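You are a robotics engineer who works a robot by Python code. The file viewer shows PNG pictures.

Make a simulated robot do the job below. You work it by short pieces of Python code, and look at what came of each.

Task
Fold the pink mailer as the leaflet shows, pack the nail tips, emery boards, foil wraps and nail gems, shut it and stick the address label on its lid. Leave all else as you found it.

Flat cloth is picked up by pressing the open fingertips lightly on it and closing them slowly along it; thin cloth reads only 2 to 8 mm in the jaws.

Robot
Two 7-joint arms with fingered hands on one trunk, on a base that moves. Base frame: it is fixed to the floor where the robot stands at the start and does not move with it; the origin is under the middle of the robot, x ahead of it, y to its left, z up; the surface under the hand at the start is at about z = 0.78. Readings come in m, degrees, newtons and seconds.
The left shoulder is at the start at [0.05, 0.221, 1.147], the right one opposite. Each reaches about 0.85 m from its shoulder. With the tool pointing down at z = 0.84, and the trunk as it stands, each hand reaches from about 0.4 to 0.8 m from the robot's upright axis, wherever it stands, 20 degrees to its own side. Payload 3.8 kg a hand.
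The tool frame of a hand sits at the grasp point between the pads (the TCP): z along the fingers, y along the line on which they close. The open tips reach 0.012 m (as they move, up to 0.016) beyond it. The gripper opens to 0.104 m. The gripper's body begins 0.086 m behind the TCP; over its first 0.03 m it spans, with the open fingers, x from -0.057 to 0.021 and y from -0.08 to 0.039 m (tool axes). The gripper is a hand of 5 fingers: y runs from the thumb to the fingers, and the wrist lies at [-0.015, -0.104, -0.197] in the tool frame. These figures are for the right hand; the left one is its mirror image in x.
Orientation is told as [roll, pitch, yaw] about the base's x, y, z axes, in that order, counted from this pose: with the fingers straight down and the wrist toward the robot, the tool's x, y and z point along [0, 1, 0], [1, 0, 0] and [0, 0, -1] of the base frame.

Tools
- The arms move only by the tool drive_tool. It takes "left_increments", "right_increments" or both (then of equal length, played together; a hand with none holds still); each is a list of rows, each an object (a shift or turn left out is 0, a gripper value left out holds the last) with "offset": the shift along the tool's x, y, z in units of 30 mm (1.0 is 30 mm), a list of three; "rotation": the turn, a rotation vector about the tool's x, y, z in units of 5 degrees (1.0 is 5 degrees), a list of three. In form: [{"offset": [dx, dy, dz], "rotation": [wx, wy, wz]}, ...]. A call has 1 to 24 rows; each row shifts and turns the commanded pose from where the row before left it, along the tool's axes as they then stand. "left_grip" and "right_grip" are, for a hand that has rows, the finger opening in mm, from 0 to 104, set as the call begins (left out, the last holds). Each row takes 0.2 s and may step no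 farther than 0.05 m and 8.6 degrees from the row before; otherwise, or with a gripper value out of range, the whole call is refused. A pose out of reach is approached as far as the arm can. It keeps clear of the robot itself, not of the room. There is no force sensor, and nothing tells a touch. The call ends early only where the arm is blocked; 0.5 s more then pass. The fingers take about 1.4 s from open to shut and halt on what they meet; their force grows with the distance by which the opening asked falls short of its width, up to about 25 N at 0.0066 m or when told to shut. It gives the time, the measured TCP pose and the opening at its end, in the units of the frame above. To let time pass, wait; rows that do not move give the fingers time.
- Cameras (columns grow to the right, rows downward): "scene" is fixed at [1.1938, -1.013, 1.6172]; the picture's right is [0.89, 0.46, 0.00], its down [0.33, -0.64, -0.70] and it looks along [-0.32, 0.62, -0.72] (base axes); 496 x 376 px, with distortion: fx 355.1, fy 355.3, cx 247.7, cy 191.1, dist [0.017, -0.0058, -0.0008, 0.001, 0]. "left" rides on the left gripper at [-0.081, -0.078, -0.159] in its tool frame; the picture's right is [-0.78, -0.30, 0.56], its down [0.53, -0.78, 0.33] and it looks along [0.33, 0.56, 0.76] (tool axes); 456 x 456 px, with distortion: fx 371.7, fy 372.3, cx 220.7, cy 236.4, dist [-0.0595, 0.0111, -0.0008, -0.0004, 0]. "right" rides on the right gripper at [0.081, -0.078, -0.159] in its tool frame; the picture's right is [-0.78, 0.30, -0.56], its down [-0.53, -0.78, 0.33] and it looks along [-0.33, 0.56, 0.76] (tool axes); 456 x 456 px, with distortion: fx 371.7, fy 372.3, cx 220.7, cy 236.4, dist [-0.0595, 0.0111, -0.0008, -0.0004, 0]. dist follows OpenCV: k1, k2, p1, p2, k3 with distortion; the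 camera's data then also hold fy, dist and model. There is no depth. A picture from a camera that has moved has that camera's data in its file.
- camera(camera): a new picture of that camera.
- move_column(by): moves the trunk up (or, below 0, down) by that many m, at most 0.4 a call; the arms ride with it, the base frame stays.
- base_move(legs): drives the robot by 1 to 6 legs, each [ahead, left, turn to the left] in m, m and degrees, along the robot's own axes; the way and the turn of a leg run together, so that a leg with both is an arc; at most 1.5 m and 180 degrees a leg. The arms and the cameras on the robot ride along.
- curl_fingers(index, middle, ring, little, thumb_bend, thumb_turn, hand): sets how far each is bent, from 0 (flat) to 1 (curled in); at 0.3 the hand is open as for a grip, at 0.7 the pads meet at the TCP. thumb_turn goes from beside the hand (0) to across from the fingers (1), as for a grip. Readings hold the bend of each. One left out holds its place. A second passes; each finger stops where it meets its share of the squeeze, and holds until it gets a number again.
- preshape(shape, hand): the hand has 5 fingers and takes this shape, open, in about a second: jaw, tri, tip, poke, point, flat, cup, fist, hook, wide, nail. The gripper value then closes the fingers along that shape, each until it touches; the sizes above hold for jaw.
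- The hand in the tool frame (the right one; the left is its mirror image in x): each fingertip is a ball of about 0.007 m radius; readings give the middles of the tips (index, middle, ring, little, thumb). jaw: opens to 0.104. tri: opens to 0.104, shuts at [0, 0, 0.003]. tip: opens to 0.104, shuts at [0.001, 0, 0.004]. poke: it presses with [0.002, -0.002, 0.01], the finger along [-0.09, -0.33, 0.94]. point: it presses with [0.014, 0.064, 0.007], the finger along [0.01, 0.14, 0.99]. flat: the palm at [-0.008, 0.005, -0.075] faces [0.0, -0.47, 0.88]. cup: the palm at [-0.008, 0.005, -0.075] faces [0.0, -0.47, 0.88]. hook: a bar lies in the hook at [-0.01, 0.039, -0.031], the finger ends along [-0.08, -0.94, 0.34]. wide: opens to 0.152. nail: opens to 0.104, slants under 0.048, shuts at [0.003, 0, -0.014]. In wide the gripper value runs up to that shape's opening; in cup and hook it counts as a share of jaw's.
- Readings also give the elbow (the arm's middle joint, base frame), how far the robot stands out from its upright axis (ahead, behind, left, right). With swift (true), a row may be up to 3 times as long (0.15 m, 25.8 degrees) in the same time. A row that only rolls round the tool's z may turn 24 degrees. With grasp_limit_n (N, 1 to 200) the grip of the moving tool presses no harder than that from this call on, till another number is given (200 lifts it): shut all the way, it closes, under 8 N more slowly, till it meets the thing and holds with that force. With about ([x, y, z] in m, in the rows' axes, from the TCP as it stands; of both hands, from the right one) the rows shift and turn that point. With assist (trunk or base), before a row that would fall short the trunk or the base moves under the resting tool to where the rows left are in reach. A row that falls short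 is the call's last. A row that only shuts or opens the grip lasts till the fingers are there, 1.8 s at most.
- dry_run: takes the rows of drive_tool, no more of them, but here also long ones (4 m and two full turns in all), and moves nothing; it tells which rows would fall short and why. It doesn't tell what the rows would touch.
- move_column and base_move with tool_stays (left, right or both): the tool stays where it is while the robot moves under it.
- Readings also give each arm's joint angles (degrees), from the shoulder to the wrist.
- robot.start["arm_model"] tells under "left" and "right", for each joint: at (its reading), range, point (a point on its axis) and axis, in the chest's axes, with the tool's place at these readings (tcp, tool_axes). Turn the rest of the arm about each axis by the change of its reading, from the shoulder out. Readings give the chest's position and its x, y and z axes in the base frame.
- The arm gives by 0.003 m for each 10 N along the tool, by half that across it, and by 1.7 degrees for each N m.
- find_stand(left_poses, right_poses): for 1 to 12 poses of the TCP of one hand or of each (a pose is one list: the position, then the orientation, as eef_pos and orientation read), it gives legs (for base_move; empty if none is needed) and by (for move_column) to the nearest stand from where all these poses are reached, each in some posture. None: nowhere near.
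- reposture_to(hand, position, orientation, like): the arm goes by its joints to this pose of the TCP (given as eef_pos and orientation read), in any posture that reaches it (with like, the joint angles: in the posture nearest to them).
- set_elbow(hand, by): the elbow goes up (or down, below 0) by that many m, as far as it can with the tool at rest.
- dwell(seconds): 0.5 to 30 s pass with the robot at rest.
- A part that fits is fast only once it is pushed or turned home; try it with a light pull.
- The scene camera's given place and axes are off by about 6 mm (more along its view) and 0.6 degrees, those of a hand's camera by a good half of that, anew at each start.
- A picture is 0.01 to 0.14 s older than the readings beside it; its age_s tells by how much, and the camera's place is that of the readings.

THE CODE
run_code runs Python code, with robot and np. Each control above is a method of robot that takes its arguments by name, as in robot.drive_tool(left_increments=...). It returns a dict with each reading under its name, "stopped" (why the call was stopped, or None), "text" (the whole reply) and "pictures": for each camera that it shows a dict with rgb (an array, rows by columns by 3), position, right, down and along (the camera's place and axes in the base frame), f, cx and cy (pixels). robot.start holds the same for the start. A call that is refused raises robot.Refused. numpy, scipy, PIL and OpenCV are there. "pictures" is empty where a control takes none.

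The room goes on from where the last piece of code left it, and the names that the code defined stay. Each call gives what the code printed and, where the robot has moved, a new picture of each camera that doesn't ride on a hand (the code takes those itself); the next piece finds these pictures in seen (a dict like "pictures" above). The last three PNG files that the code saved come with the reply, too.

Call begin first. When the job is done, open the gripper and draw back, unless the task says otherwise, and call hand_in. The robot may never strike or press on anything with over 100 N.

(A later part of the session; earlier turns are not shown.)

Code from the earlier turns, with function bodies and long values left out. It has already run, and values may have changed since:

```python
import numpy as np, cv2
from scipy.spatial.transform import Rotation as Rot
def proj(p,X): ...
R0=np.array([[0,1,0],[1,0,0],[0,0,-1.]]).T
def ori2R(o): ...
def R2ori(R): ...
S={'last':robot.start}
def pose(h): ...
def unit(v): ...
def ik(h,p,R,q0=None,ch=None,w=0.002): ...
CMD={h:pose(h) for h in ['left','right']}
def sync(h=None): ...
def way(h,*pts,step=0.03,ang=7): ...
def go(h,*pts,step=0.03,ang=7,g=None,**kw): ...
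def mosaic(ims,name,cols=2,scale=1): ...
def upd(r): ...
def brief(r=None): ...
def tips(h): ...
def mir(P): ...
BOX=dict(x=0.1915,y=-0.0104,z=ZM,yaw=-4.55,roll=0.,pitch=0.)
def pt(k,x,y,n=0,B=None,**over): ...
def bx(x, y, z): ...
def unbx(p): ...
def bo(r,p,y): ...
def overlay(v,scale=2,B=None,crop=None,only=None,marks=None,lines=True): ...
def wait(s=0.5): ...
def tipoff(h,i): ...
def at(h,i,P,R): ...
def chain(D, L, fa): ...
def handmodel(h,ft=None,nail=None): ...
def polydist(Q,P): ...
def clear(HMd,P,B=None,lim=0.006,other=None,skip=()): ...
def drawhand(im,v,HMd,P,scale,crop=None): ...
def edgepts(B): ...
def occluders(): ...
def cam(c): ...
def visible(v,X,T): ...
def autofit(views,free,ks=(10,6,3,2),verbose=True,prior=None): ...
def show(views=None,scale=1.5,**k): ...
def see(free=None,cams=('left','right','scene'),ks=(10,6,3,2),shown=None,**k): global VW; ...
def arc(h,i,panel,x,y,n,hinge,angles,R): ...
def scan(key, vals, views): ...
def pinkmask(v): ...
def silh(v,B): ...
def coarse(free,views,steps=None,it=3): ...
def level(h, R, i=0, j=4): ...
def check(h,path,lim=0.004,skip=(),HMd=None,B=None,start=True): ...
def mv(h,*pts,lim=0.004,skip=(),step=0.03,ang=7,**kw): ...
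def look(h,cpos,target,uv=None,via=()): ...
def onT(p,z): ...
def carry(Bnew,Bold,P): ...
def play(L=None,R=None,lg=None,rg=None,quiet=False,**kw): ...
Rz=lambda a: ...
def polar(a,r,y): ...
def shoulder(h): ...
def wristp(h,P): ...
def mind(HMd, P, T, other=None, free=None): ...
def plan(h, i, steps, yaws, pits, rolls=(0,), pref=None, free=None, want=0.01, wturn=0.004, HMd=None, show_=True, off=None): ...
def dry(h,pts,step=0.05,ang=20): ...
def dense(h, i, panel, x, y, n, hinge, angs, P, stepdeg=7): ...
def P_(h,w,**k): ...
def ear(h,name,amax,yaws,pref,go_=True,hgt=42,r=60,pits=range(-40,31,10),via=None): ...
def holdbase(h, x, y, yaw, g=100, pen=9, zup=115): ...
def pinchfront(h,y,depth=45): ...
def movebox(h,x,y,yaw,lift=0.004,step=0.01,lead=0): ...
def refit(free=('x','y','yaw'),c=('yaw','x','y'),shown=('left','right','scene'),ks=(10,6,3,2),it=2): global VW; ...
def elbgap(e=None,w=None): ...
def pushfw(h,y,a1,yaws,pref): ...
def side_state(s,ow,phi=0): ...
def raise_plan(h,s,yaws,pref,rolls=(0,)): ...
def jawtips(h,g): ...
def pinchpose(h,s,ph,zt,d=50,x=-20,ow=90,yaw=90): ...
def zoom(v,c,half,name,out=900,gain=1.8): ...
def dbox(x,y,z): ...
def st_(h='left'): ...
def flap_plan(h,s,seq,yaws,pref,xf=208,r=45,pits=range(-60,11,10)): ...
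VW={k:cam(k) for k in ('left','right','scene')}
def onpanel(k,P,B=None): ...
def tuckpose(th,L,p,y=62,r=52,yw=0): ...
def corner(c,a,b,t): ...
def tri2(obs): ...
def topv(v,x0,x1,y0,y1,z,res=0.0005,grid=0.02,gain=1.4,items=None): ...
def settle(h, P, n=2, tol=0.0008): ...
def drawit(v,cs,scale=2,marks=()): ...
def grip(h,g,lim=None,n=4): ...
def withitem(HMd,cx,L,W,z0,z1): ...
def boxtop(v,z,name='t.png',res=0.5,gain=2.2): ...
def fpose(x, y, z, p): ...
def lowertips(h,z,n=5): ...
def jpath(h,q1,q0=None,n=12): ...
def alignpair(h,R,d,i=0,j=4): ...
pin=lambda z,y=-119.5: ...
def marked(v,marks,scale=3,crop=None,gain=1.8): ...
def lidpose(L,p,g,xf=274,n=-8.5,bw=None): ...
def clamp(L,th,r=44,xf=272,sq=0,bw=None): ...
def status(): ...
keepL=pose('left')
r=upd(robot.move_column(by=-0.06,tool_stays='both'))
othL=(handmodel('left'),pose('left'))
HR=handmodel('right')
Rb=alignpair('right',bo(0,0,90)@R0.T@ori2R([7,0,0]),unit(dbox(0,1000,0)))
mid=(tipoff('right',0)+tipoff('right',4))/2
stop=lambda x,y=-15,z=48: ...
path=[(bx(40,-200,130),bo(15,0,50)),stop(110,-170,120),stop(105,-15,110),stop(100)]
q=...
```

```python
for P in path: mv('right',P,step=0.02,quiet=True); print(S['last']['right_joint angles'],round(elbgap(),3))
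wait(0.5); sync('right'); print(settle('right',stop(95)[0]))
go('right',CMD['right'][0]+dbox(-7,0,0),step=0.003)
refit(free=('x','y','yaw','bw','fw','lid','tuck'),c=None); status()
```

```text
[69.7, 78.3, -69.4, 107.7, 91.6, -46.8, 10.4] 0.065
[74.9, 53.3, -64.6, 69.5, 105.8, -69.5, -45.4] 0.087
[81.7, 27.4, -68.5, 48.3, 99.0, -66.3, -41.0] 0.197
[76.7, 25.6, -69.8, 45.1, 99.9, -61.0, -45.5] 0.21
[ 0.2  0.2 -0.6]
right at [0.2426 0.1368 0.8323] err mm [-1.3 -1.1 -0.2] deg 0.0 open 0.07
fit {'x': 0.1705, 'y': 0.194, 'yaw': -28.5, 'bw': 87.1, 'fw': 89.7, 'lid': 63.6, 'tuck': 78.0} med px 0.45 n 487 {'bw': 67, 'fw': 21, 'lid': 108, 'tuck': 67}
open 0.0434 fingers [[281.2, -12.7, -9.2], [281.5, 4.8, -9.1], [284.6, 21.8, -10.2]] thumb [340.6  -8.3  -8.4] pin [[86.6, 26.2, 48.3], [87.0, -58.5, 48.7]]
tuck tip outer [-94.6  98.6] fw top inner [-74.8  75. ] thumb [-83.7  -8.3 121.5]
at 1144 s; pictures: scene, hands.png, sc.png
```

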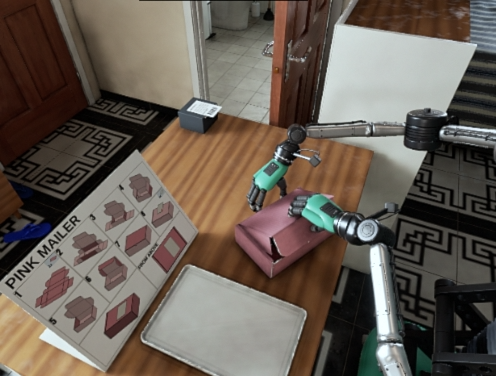

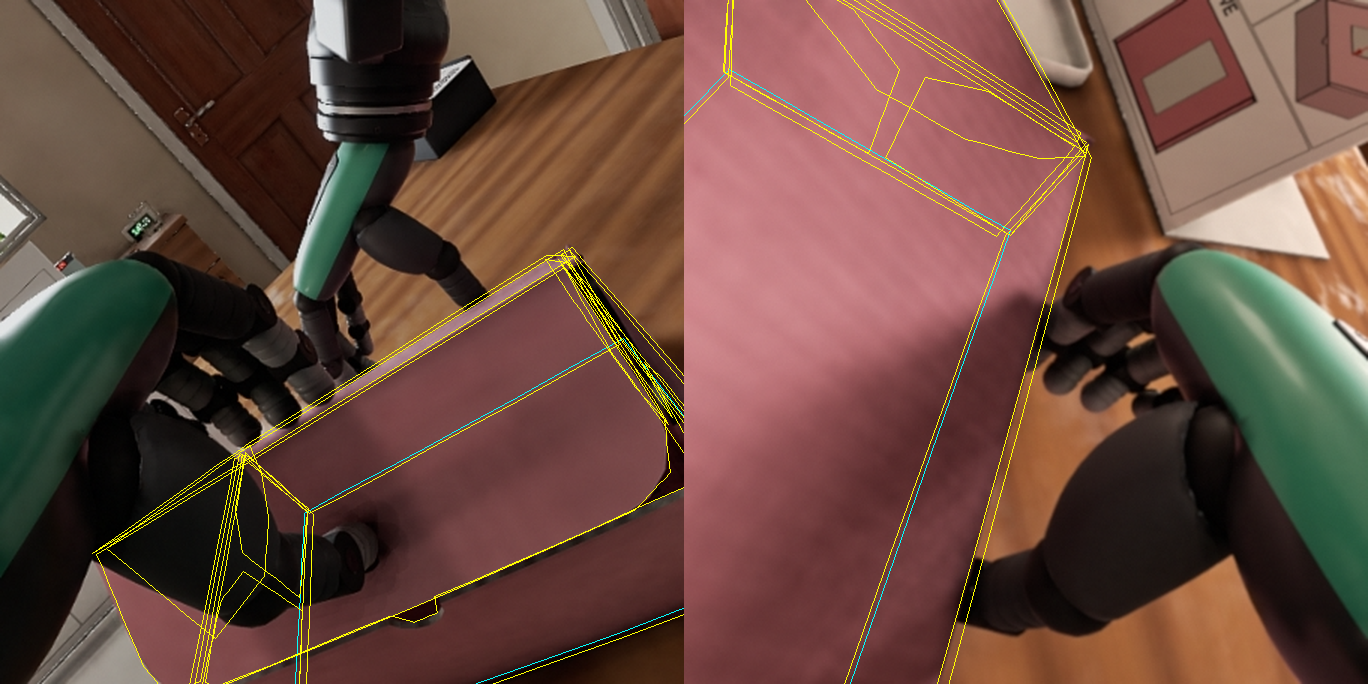

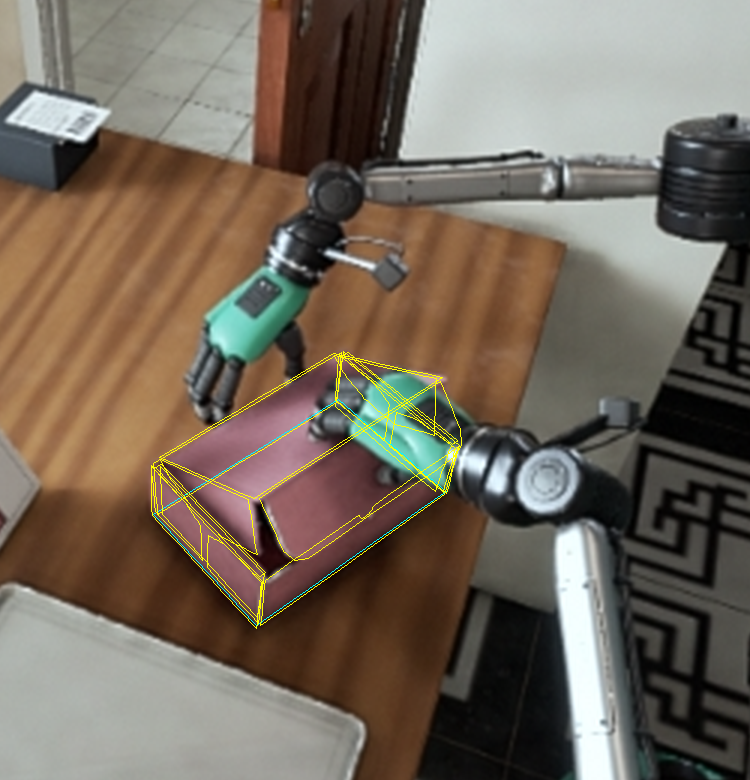

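```python
def reclamp(L,th,dr=0,dxf=0):
    # moves the present finger and thumb contacts with their panels
    t=tips('left'); Fm=(t[0]+t[1])/2; f0=onpanel('lid',Fm); t0=onpanel('tuck',t[4]); B=dict(BOX,lid=L,tuck=th)
    F=pt('lid',f0[0]+dxf,f0[1],f0[2],B=B); T=pt('tuck',t0[0]+dr,t0[1],t0[2],B=B)
    d0=unbx(Fm)-unbx(t[4]); d1=unbx(F)-unbx(T); dg=np.hypot(d1[0],d1[2])-np.hypot(d0[0],d0[2]); da=np.arctan2(d1[2],d1[0])-np.arctan2(d0[2],d0[0])
    Q=Rot.from_rotvec(-unit(dbox(0,1000,0))*da).as_matrix(); m0=(Fm+t[4])/2; m1=(F+T)/2
    return (m1+Q@(CMD['left'][0]-m0),Q@CMD['left'][1]),dg
GL=42.7
P,dg=reclamp(62,92,dxf=-2); print(unbx(P[0])-unbx(CMD['left'][0]),R2ori(P[1]),dg)
go('left',P,step=0.003,ang=1.5,quiet=True); wait(0.5)
BOX.update(lid=62,tuck=90); refit(free=('x','y','yaw','bw','fw','lid','tuck'),c=None,shown=('left','scene')); status()
```

```text
[ 5.6  0.1 -0.9] [ -0.3603 -33.5084 -26.5692] -1.6393828284758456
fit {'x': 0.1714, 'y': 0.1943, 'yaw': -28.7, 'bw': 86.9, 'fw': 89.7, 'lid': 62.2, 'tuck': 76.5} med px 0.44 n 481 {'bw': 65, 'fw': 42, 'lid': 98, 'tuck': 68}
open 0.0434 fingers [[280.2, -12.6, -8.1], [280.4, 4.9, -7.9], [283.6, 21.9, -8.5]] thumb [343.4  -7.8   2.4] pin [[86.0, 25.8, 48.5], [86.8, -58.9, 48.9]]
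tuck tip outer [-94.9 104.5] fw top inner [-74.8  75. ] thumb [-76.9  -7.8 117.2]
at 1146 s; pictures: scene, hands.png, sc.png
```

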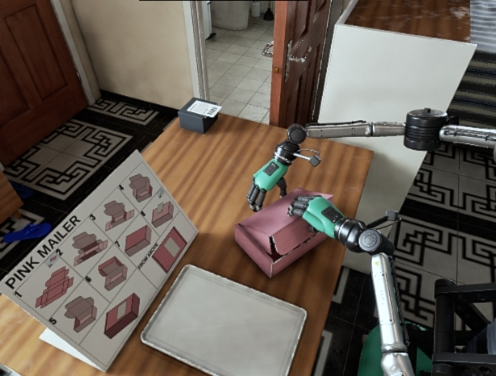

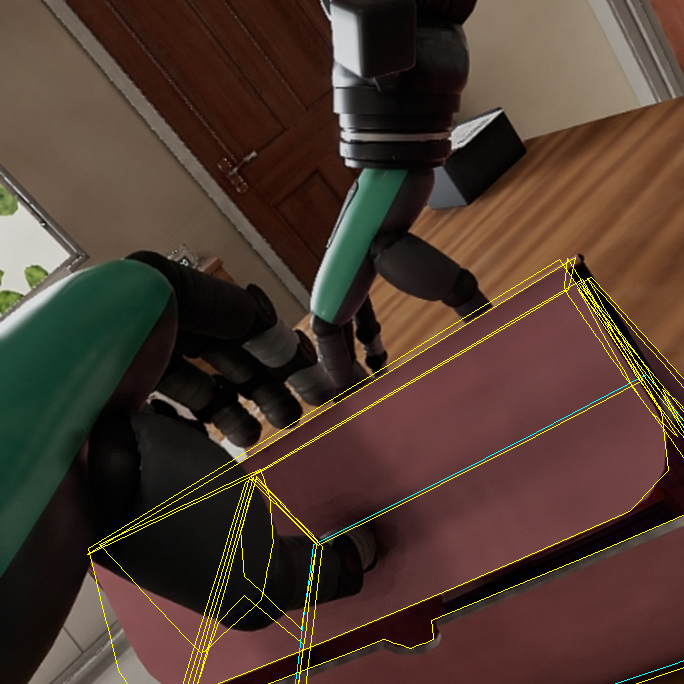

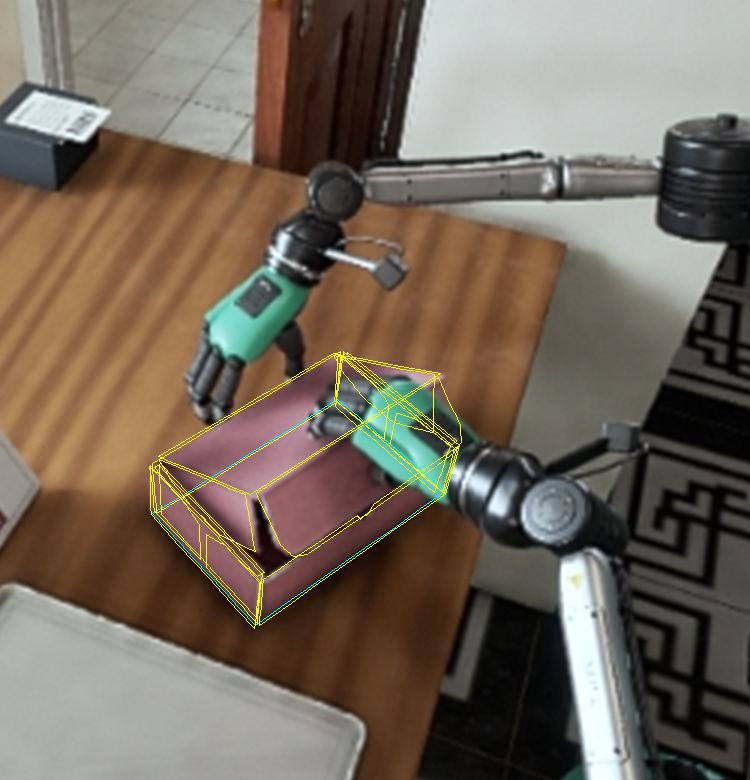

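```python
def thetafromthumb(n=-7.5):
    t=tips('left')[4]; ths=np.arange(60,125,0.25); e=[abs(onpanel('tuck',t,dict(BOX,tuck=a))[2]-n) for a in ths]; return float(ths[int(np.argmin(e))])
BOX['tuck']=thetafromthumb(); print(BOX['tuck'])
P,dg=reclamp(62.5,103,dxf=-1); print(unbx(P[0])-unbx(CMD['left'][0]),R2ori(P[1]),dg)
go('left',P,step=0.003,ang=1.5,g=39,quiet=True); wait(0.5)
BOX.update(lid=62.5,tuck=102); refit(free=('x','y','yaw','bw','fw','lid'),c=None,shown=None,ks=(4,3,2)); BOX['tuck']=thetafromthumb(); print(BOX['tuck']); status()
show({'left':VW['left']}); 
mosaic([zoom(VW['scene'],bx(-60,80,90),32,None,out=700,gain=1.5),overlay(VW['scene'],700/64,crop=tuple(np.r_[(proj(VW['scene'],bx(-60,80,90))[0]-32).astype(int),(proj(VW['scene'],bx(-60,80,90))[0]+32).astype(int)]))],'z.png')
```

```text
89.25
[ 3.8  0.  -4.2] [ -0.8516 -43.1449 -26.2634] -3.0388811966824036
fit {'x': 0.1726, 'y': 0.1943, 'yaw': -29.0, 'bw': 87.4, 'fw': 88.7, 'lid': 62.3} med px 0.48 n 477 {'bw': 64, 'fw': 53, 'lid': 92}
101.5
open 0.0393 fingers [[280.0, -12.4, -9.3], [281.4, 3.6, -7.8], [284.6, 21.0, -8.5]] thumb [341.9  -9.5  -7.5] pin [[85.0, 25.5, 48.4], [86.1, -59.2, 48.8]]
tuck tip outer [-71.5  87.3] fw top inner [-76.2  75. ] thumb [-69.8  -9.5 111.1]
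at 1148 s; pictures: scene, hands.png, z.png
```

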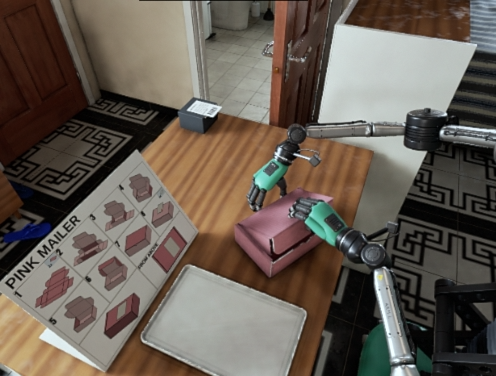

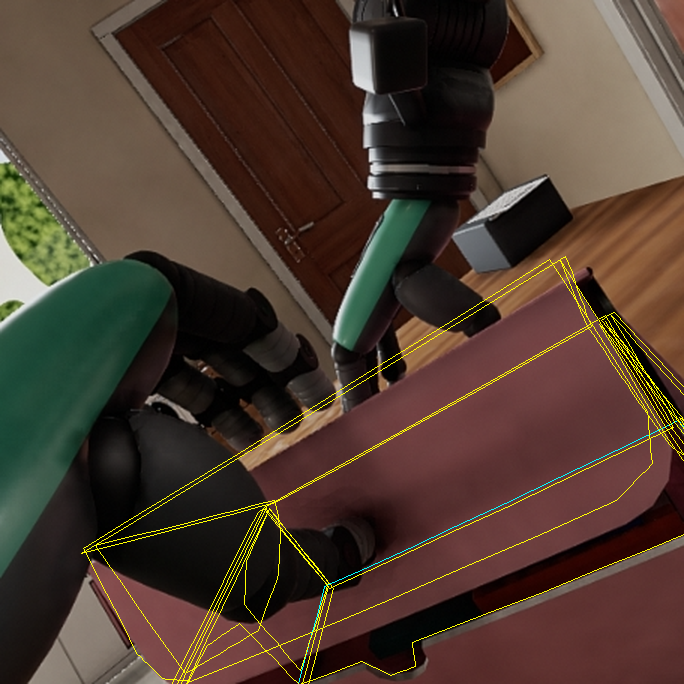

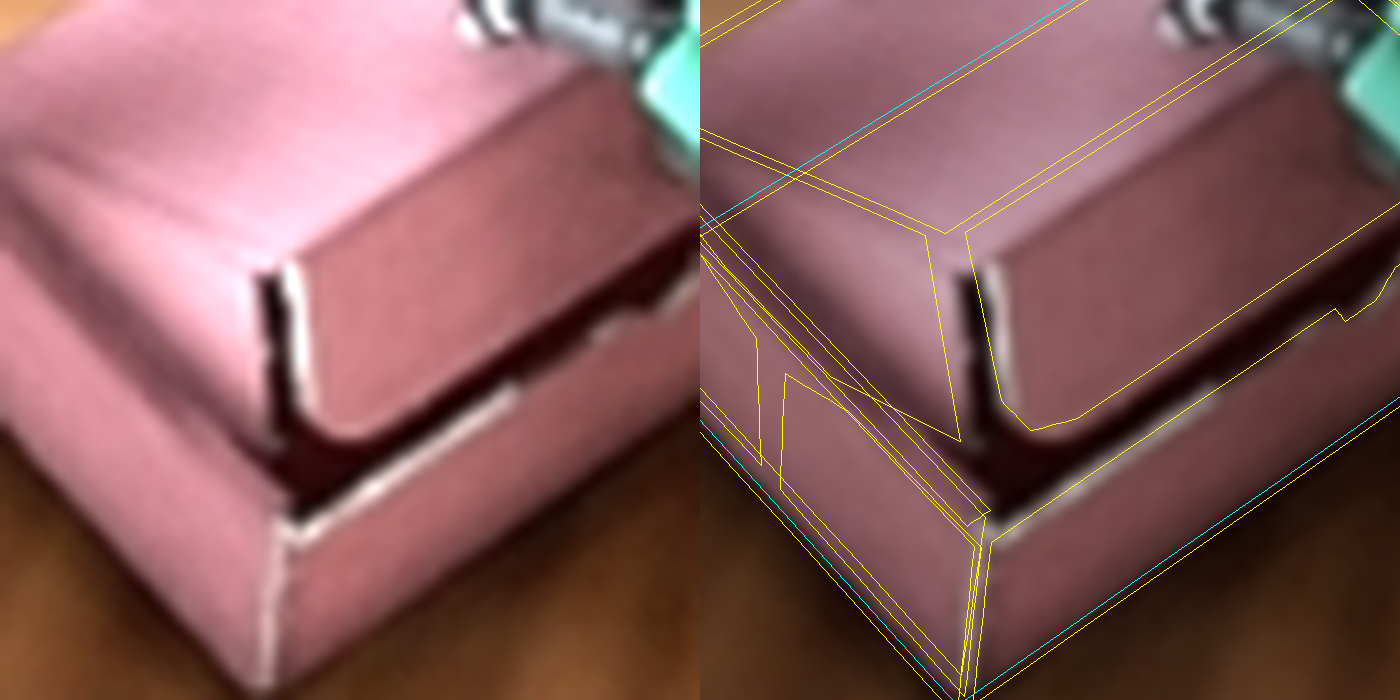

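```python
BOX.update(lid=65.5,tuck=100); vs=list(VW.values())
autofit(vs,['x','y','yaw','bw','fw','lid','tuck'],ks=(8,5,3,2)); print(thetafromthumb()); status()
def scz(c,name='z.png',half=32):
    u=proj(VW['scene'],c)[0]; mosaic([zoom(VW['scene'],c,half,None,out=700,gain=1.5),overlay(VW['scene'],350/half,crop=tuple(np.r_[(u-half).astype(int),(u+half).astype(int)]))],name)
show({'left':VW['left']}); scz(bx(-60,80,90))
```

```text
fit {'x': 0.1726, 'y': 0.1922, 'yaw': -28.9, 'bw': 88.1, 'fw': 88.0, 'lid': 63.7, 'tuck': 96.7} med px 0.51 n 501 {'bw': 64, 'fw': 53, 'lid': 100, 'tuck': 72}
100.75
open 0.0393 fingers [[279.5, -10.5, -14.1], [281.0, 5.4, -12.7], [284.1, 22.9, -13.5]] thumb [336.7  -7.6  -4.8] pin [[84.1, 27.2, 48.4], [85.1, -57.5, 48.8]]
tuck tip outer [-78.1  83.6] fw top inner [-77.1  75. ] thumb [-70.7  -7.6 111.1]
at 1148 s; pictures: hands.png, z.png
```

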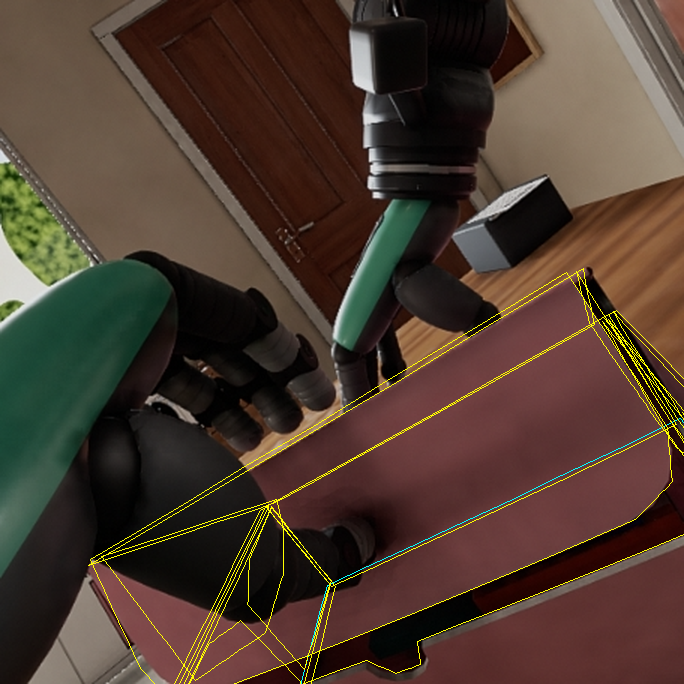

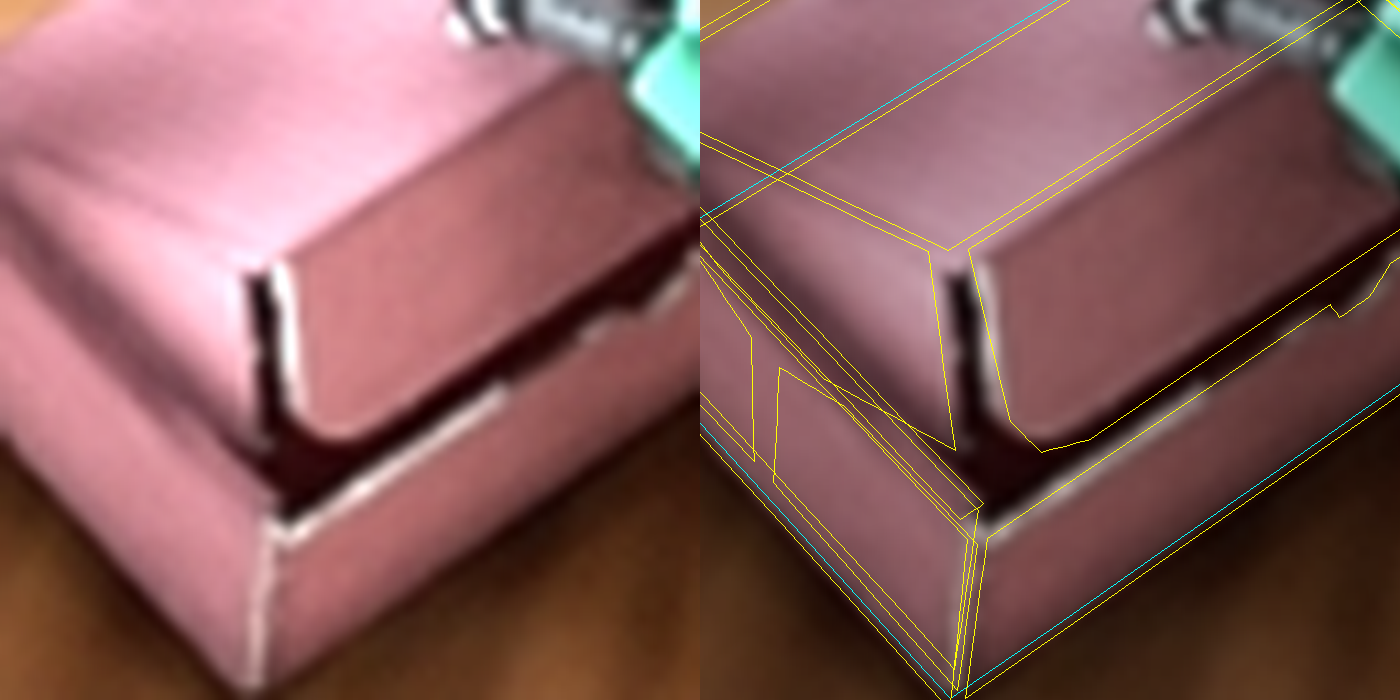

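```python
def swing(h,da,shift=(0,0,0),P=None):
    P=P or CMD[h]; H=pt('lid',149.6,0,0); Q=Rot.from_rotvec(-unit(dbox(0,1000,0))*np.radians(da)).as_matrix()
    return (H+Q@(P[0]-H)+dbox(*shift),Q@P[1])
BOX.update(lid=65,tuck=102)
P=swing('left',5.5,(1,0,0)); print(unbx(P[0])-unbx(CMD['left'][0]),R2ori(P[1])); assert dry('left',[P])
go('left',P,step=0.002,ang=1); wait(0.5)
BOX.update(lid=70.5,tuck=102); refit(free=('x','y','yaw','bw','fw','lid'),c=None,shown=None,ks=(6,3,2)); BOX['tuck']=thetafromthumb(); print(BOX['tuck']); status()
marked(VW['left'],[],1.8).save('l1.png'); scz(bx(-60,80,90))
```

```text
[ -4.    0.  -12.9] [ -1.2329 -48.6385 -25.9894]
dry: every row is in reach
left at [0.1198 0.2117 0.9007] err mm [-0.6 -2.  -0.4] deg 0.1 open 0.0399
fit {'x': 0.1726, 'y': 0.1913, 'yaw': -28.8, 'bw': 88.3, 'fw': 87.7, 'lid': 68.6} med px 0.54 n 475 {'bw': 64, 'fw': 57, 'lid': 92}
103.25
open 0.0399 fingers [[278.4, -11.7, -14.5], [279.9, 4.3, -13.1], [283.0, 21.7, -13.9]] thumb [336.1  -8.6  -7.4] pin [[84.3, 25.6, 48.5], [86.1, -55.0, 48.9]]
tuck tip outer [-71.1  67.8] fw top inner [-77.5  75. ] thumb [-72.   -8.6  97.2]
at 1151 s; pictures: scene, l1.png, z.png
```

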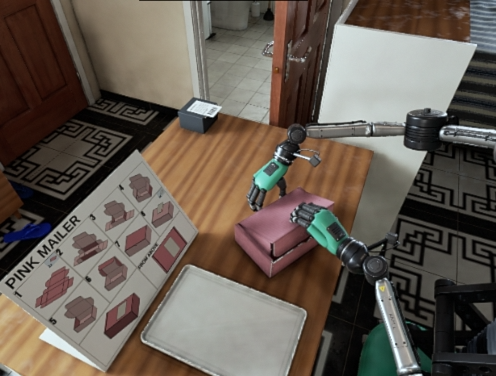

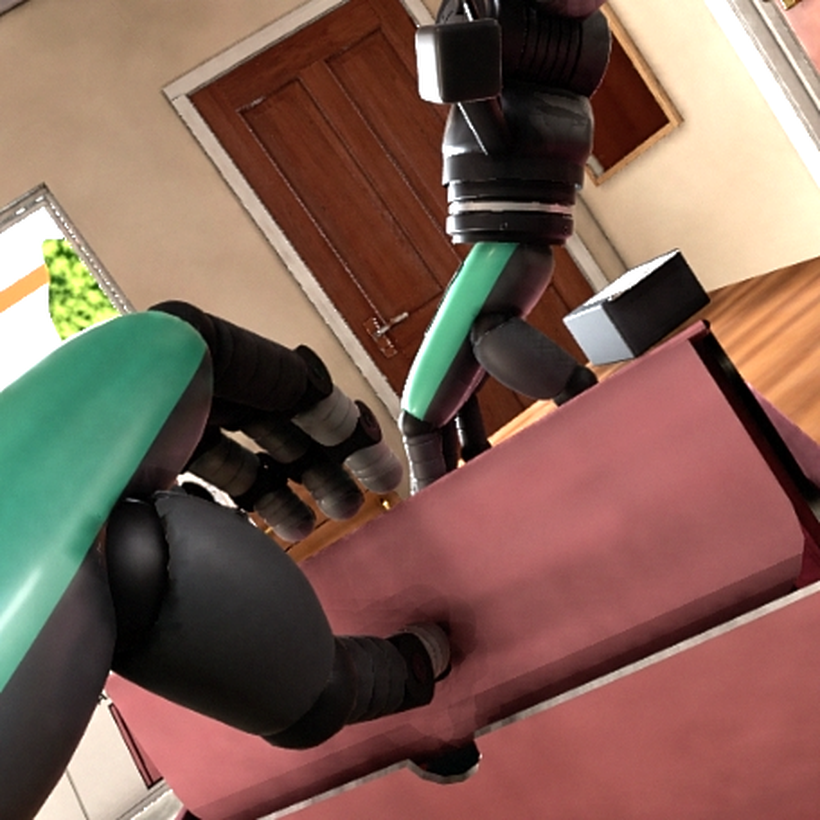

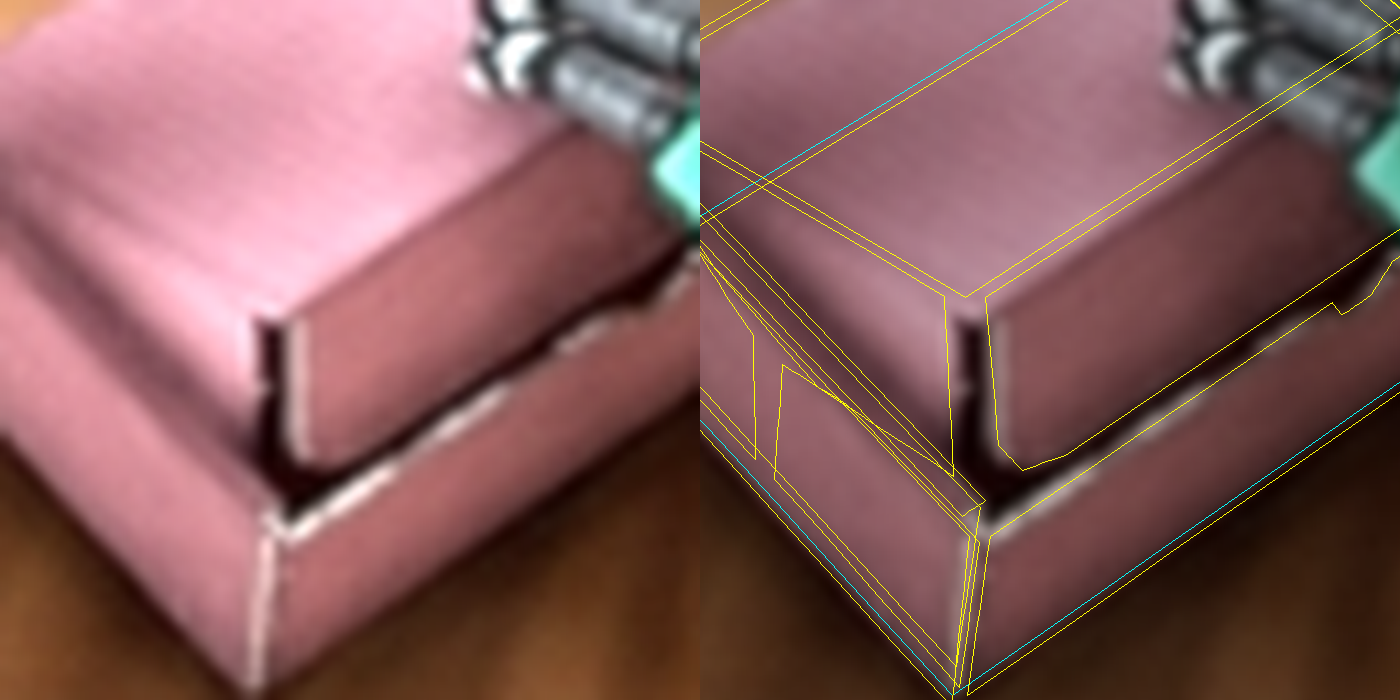

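```python
BOX.update(lid=70)
go('left',swing('left',3,(0,0,0)),step=0.002,ang=1,quiet=True); BOX['lid']=73
t=tips('left'); Fm=(t[0]+t[1])/2; print(unbx(t)[[0,1,4]].tolist())
def rollabout(P,X,da,shift=(0,0,0)):
    Q=Rot.from_rotvec(unit(dbox(0,1000,0))*np.radians(da)).as_matrix(); return (X+Q@(P[0]-X)+dbox(*shift),Q@P[1])
w=[rollabout(CMD['left'],Fm,12,(-1,0,-6)),rollabout(CMD['left'],Fm,30,(-1,0,-8))]
go('left',*w,step=0.003,ang=2); wait(0.5)
BOX.update(lid=73,tuck=97); refit(free=('x','y','yaw','bw','fw','lid','tuck'),c=('lid',),shown=('left',),ks=(6,3,2)); status(); scz(bx(-60,80,90))
```

```text
[[-37.0, -9.5, 133.0], [-38.9, 6.4, 132.1], [-72.5, -6.0, 91.2]]
left at [0.1116 0.2165 0.8998] err mm [-0.  -2.   0.8] deg 0.2 open 0.0402
fit {'x': 0.1698, 'y': 0.1926, 'yaw': -28.7, 'bw': 86.8, 'fw': 89.9, 'lid': 74.4, 'tuck': 102.3} med px 0.39 n 545 {'bw': 91, 'fw': 62, 'lid': 102, 'tuck': 22}
open 0.0402 fingers [[274.9, -10.7, -10.8], [276.5, 5.7, -11.0], [279.0, 22.7, -12.6]] thumb [317.7  -8.1 -23. ] pin [[86.2, 28.5, 47.2], [88.5, -55.2, 48.5]]
tuck tip outer [-69.4  56.6] fw top inner [-74.6  75. ] thumb [-85.4  -8.1 106.1]
at 1157 s; pictures: scene, hands.png, z.png
```

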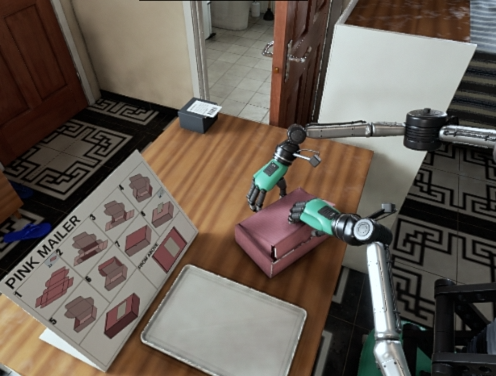

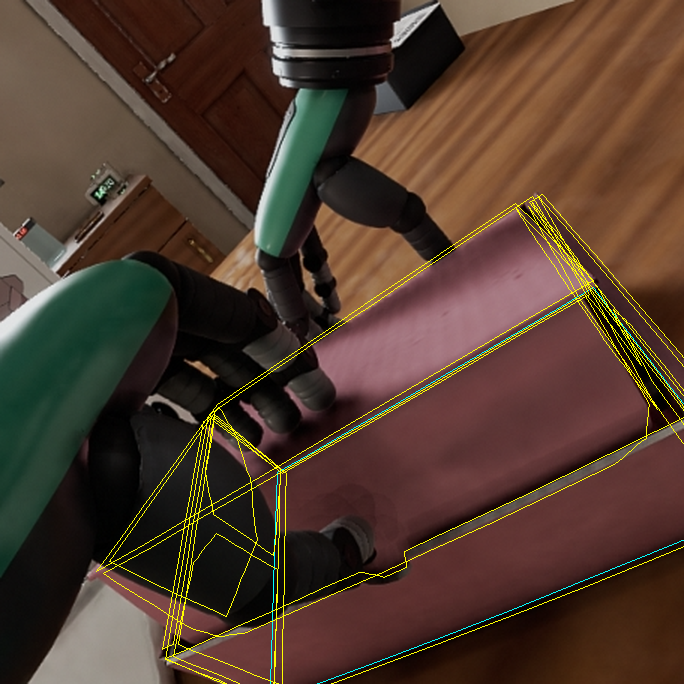

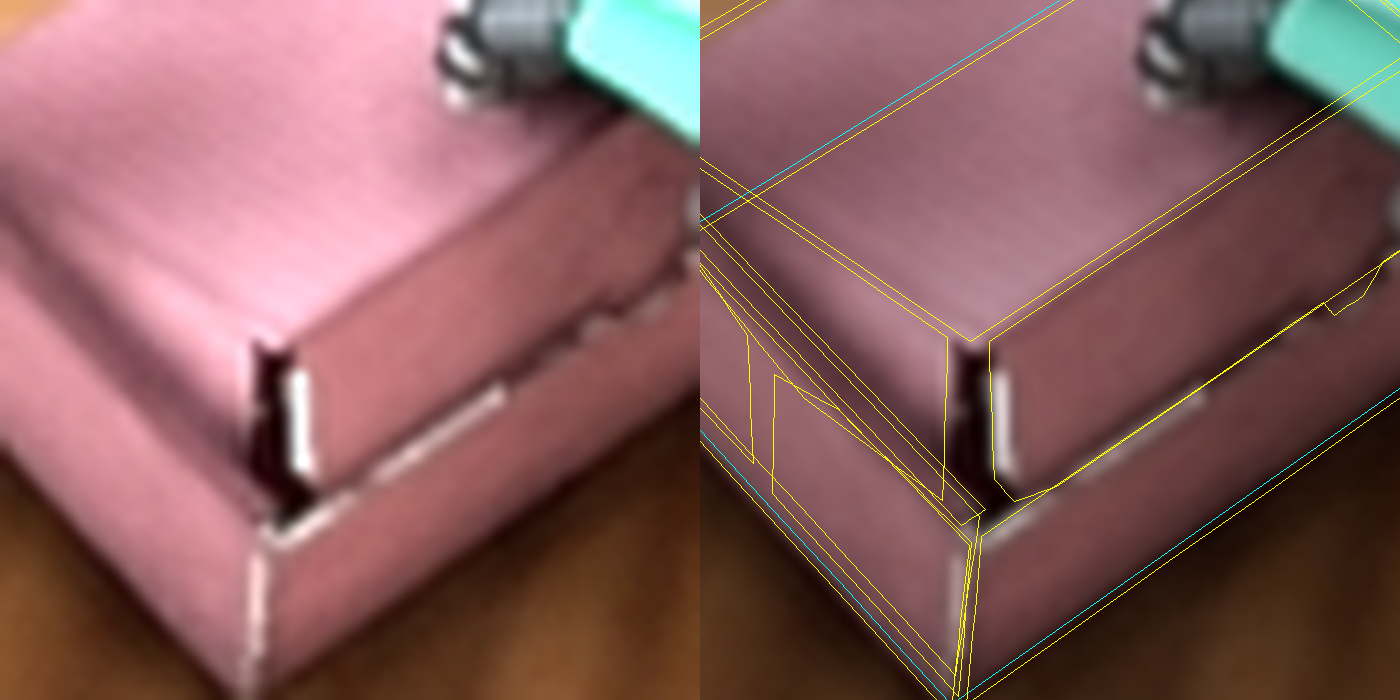

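```python
def fingersto(x,z,p,y=None):
    t=tips('left'); p0,R0_=pose('left'); f=R0_.T@((t[0]+t[1])/2-p0); y=unbx((t[0]+t[1])/2)[1] if y is None else y
    R=bo(0,p,0); return (bx(x,y,z)-R@f,R)
print(unbx(tips('left'))[[0,1,4]].tolist())
w=[fingersto(-43,108,-14),fingersto(-46,90,-10)]
print(check('left',w,skip=('lid','tuck')))
go('left',*w,step=0.003,ang=2); wait(0.5)
BOX.update(lid=89,tuck=92); refit(free=('x','y','yaw','bw','fw','lid'),c=('lid',),shown=('left','right'),ks=(6,3,2)); status(); scz(bx(-60,80,80))
```

```text
[[-34.5, -10.7, 125.1], [-36.0, 5.7, 125.8], [-85.4, -8.1, 106.1]]
{}
left at [0.1019 0.2219 0.8687] err mm [-0.5 -1.4 -1. ] deg 0.2 open 0.0401
fit {'x': 0.1696, 'y': 0.1923, 'yaw': -28.5, 'bw': 86.9, 'fw': 90.0, 'lid': 90.9} med px 0.55 n 573 {'bw': 92, 'fw': 77, 'lid': 99}
open 0.0401 fingers [[275.9, -11.9, -9.2], [277.8, 3.8, -8.6], [277.5, 21.6, -12.6]] thumb [298.6  -7.4 -30.6] pin [[86.7, 28.2, 46.2], [87.7, -55.4, 47.6]]
tuck tip outer [-70.1  13.8] fw top inner [-74.6  75. ] thumb [-98.9  -7.4  80.2]
at 1160 s; pictures: scene, hands.png, z.png
```

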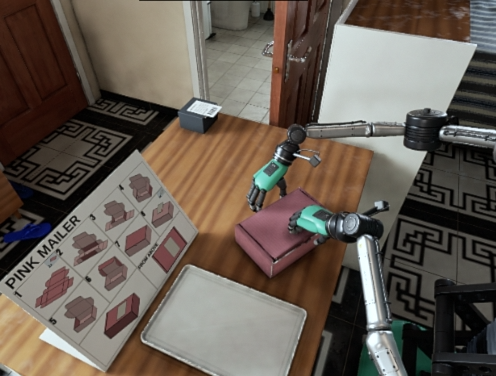

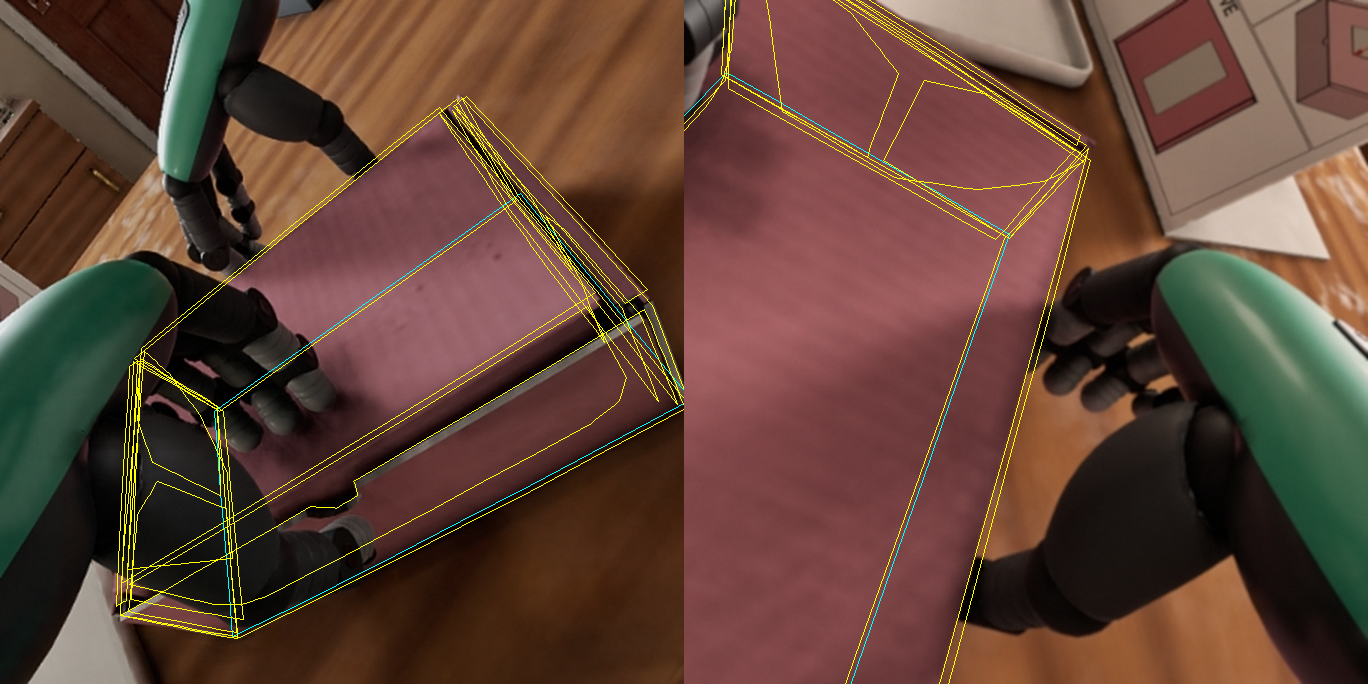

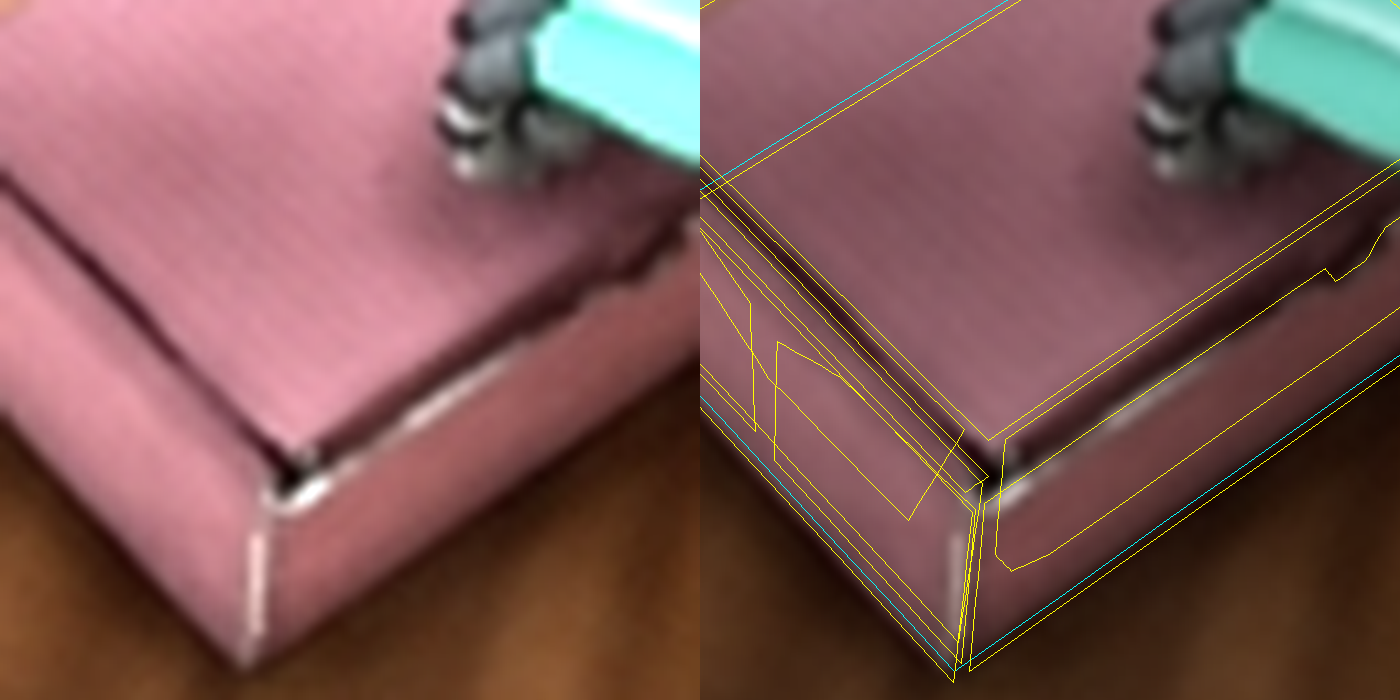

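```python
go('left',CMD['left'][0]+dbox(0,0,-6),step=0.002); print(unbx(tips('left'))[[0,1,4]].tolist())
go('left',CMD['left'][0]+dbox(0,0,-4),step=0.002); print(unbx(tips('left'))[[0,1,4]].tolist())
wait(2)
go('left',CMD['left'][0]+dbox(0,0,20),step=0.003,quiet=True)
go('right',CMD['right'][0]+dbox(15,0,0),step=0.005,quiet=True)
go('left',CMD['left'][0]+dbox(-20,20,40),step=0.01,quiet=True); wait(1)
BOX.update(lid=92); refit(free=('x','y','yaw','bw','fw','lid'),c=('lid',),shown=('left','right'),ks=(6,3,2)); print('lid front z',unbx(pt('lid',298.5,0,-1.5))); scz(bx(-60,80,80))
```

```text
left at [0.1018 0.2222 0.8644] err mm [-0.6 -1.1  0.7] deg 0.2 open 0.0397
[[-45.6, -11.5, 84.2], [-47.5, 4.2, 83.7], [-99.2, -6.9, 76.0]]
left at [0.1012 0.2223 0.8591] err mm [-1.2 -1.1 -0.6] deg 0.2 open 0.0407
[[-46.1, -11.8, 78.9], [-47.1, 4.7, 79.2], [-99.7, -7.2, 70.6]]
fit {'x': 0.1694, 'y': 0.1912, 'yaw': -28.6, 'bw': 87.6, 'fw': 89.9, 'lid': 88.6} med px 0.48 n 525 {'bw': 105, 'fw': 60, 'lid': 94}
lid front z [-69.   -0.   85.7]
at 1169 s; pictures: scene, hands.png, z.png
```

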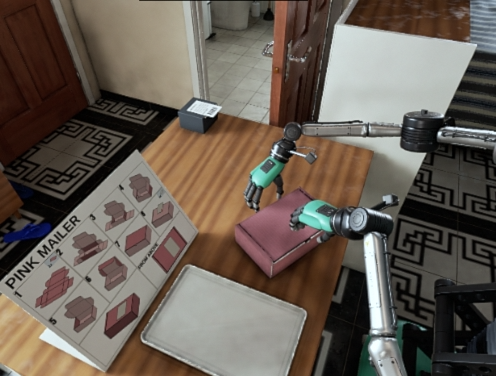

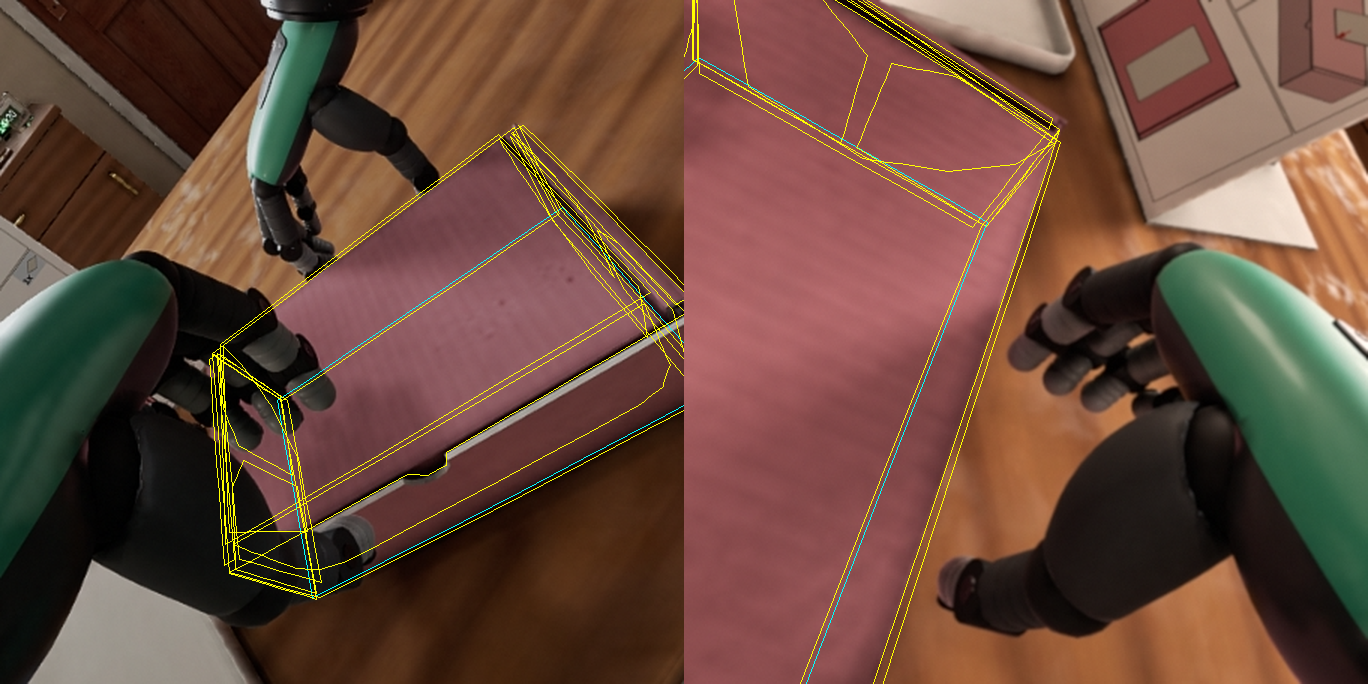

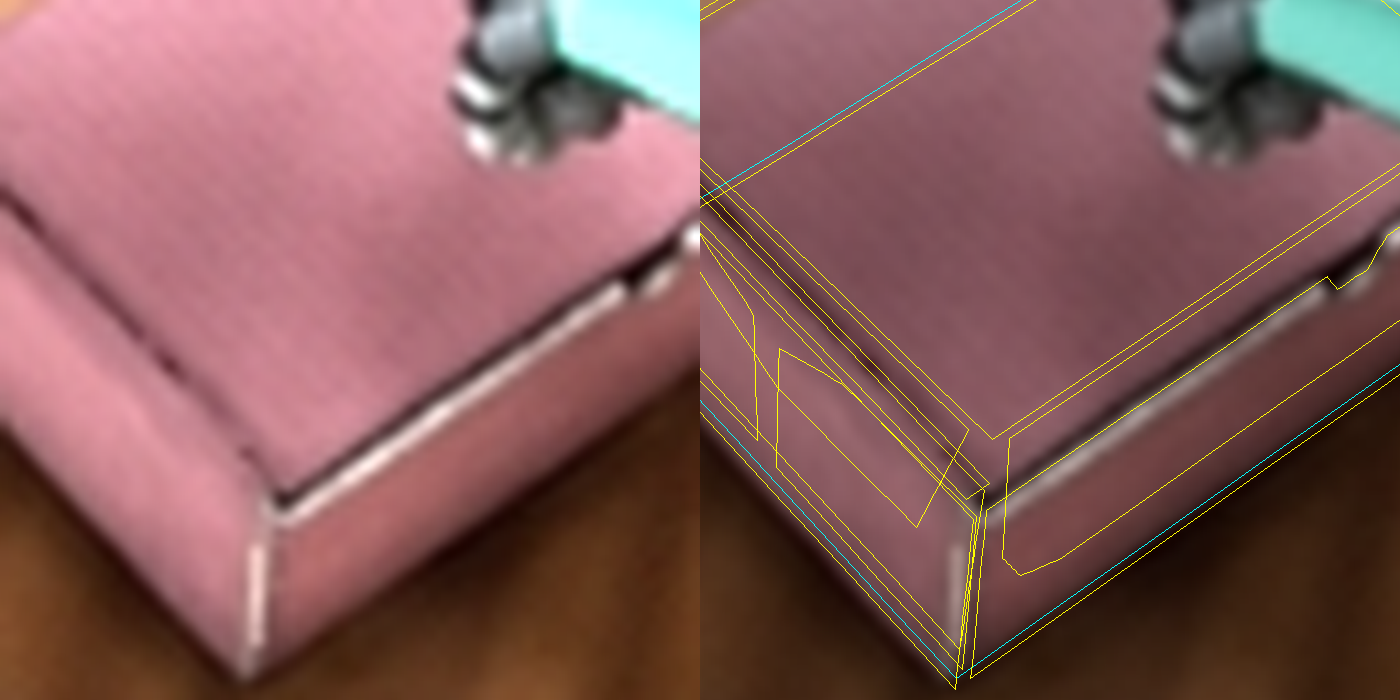

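```python
BOX.update(lid=93.5,tuck=89)
mv('right',CMD['right'][0]+dbox(5,0,75),quiet=True,skip=('bw','lid'),lim=0.002)
mv('right',(bx(60,-200,160),bo(0,0,60)),quiet=True)
grip('left',104,None,3)
vl=look('left',bx(-250,30,230),bx(-20,0,60),uv=(270,140))
refit(free=('x','y','yaw','bw','fw','lid'),c=None,shown=('left',),ks=(3,2)); print('lid front z',unbx(pt('lid',298.5,0,-1.5)))
marked(VW['left'],[],2,gain=1.6).save('l1.png')
```

```text
open 0.0984
Traceback (most recent call last):
  File "code201", line 5, in <module>
    vl=look('left',bx(-250,30,230),bx(-20,0,60),uv=(270,140))
RuntimeError: would touch {'m3-fw': (-0.3, '10/12'), 'r3-fw': (-0.4, '10/12'), 'm3-lid': (7.3, '10/12'), 'r3-lid': (6.6, '9/12'), 'm3-tuck': (7.3, '10/12'), 'r3-tuck': (6.6, '9/12'), 'i3-fw': (3.7, '10/12'), 'r2-fw': (7.9, '11/12'), 'l3-fw': (12.0, '10/12'), 'm2-fw': (5.4, '11/12'), 'i3-lid': (10.9, '10/12'), 'i3-tuck': (10.9, '10/12'), 'i2-fw': (11.8, '12/12')}
at 1178 s; pictures: scene
```

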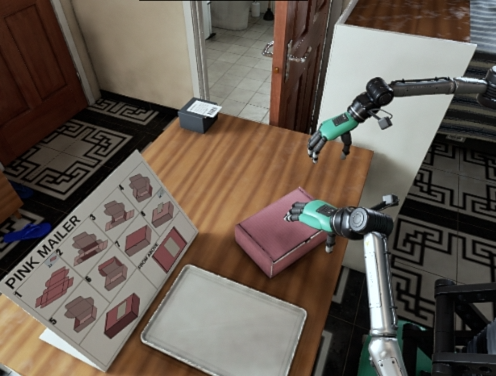

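```python
vl=look('left',bx(-250,30,300),bx(-20,0,60),uv=(270,140))
refit(free=('x','y','yaw','bw','fw','lid'),c=None,shown=('left','right'),ks=(3,2)); print('lid front z',unbx(pt('lid',298.5,0,-1.5)))
marked(VW['left'],[],2,gain=1.6).save('l1.png')
```

```text
fit {'x': 0.1685, 'y': 0.1914, 'yaw': -28.6, 'bw': 86.9, 'fw': 89.7, 'lid': 96.9} med px 0.49 n 772 {'bw': 120, 'fw': 90, 'lid': 161}
lid front z [-68.2  -0.   66.1]
at 1179 s; pictures: scene, hands.png, l1.png
```

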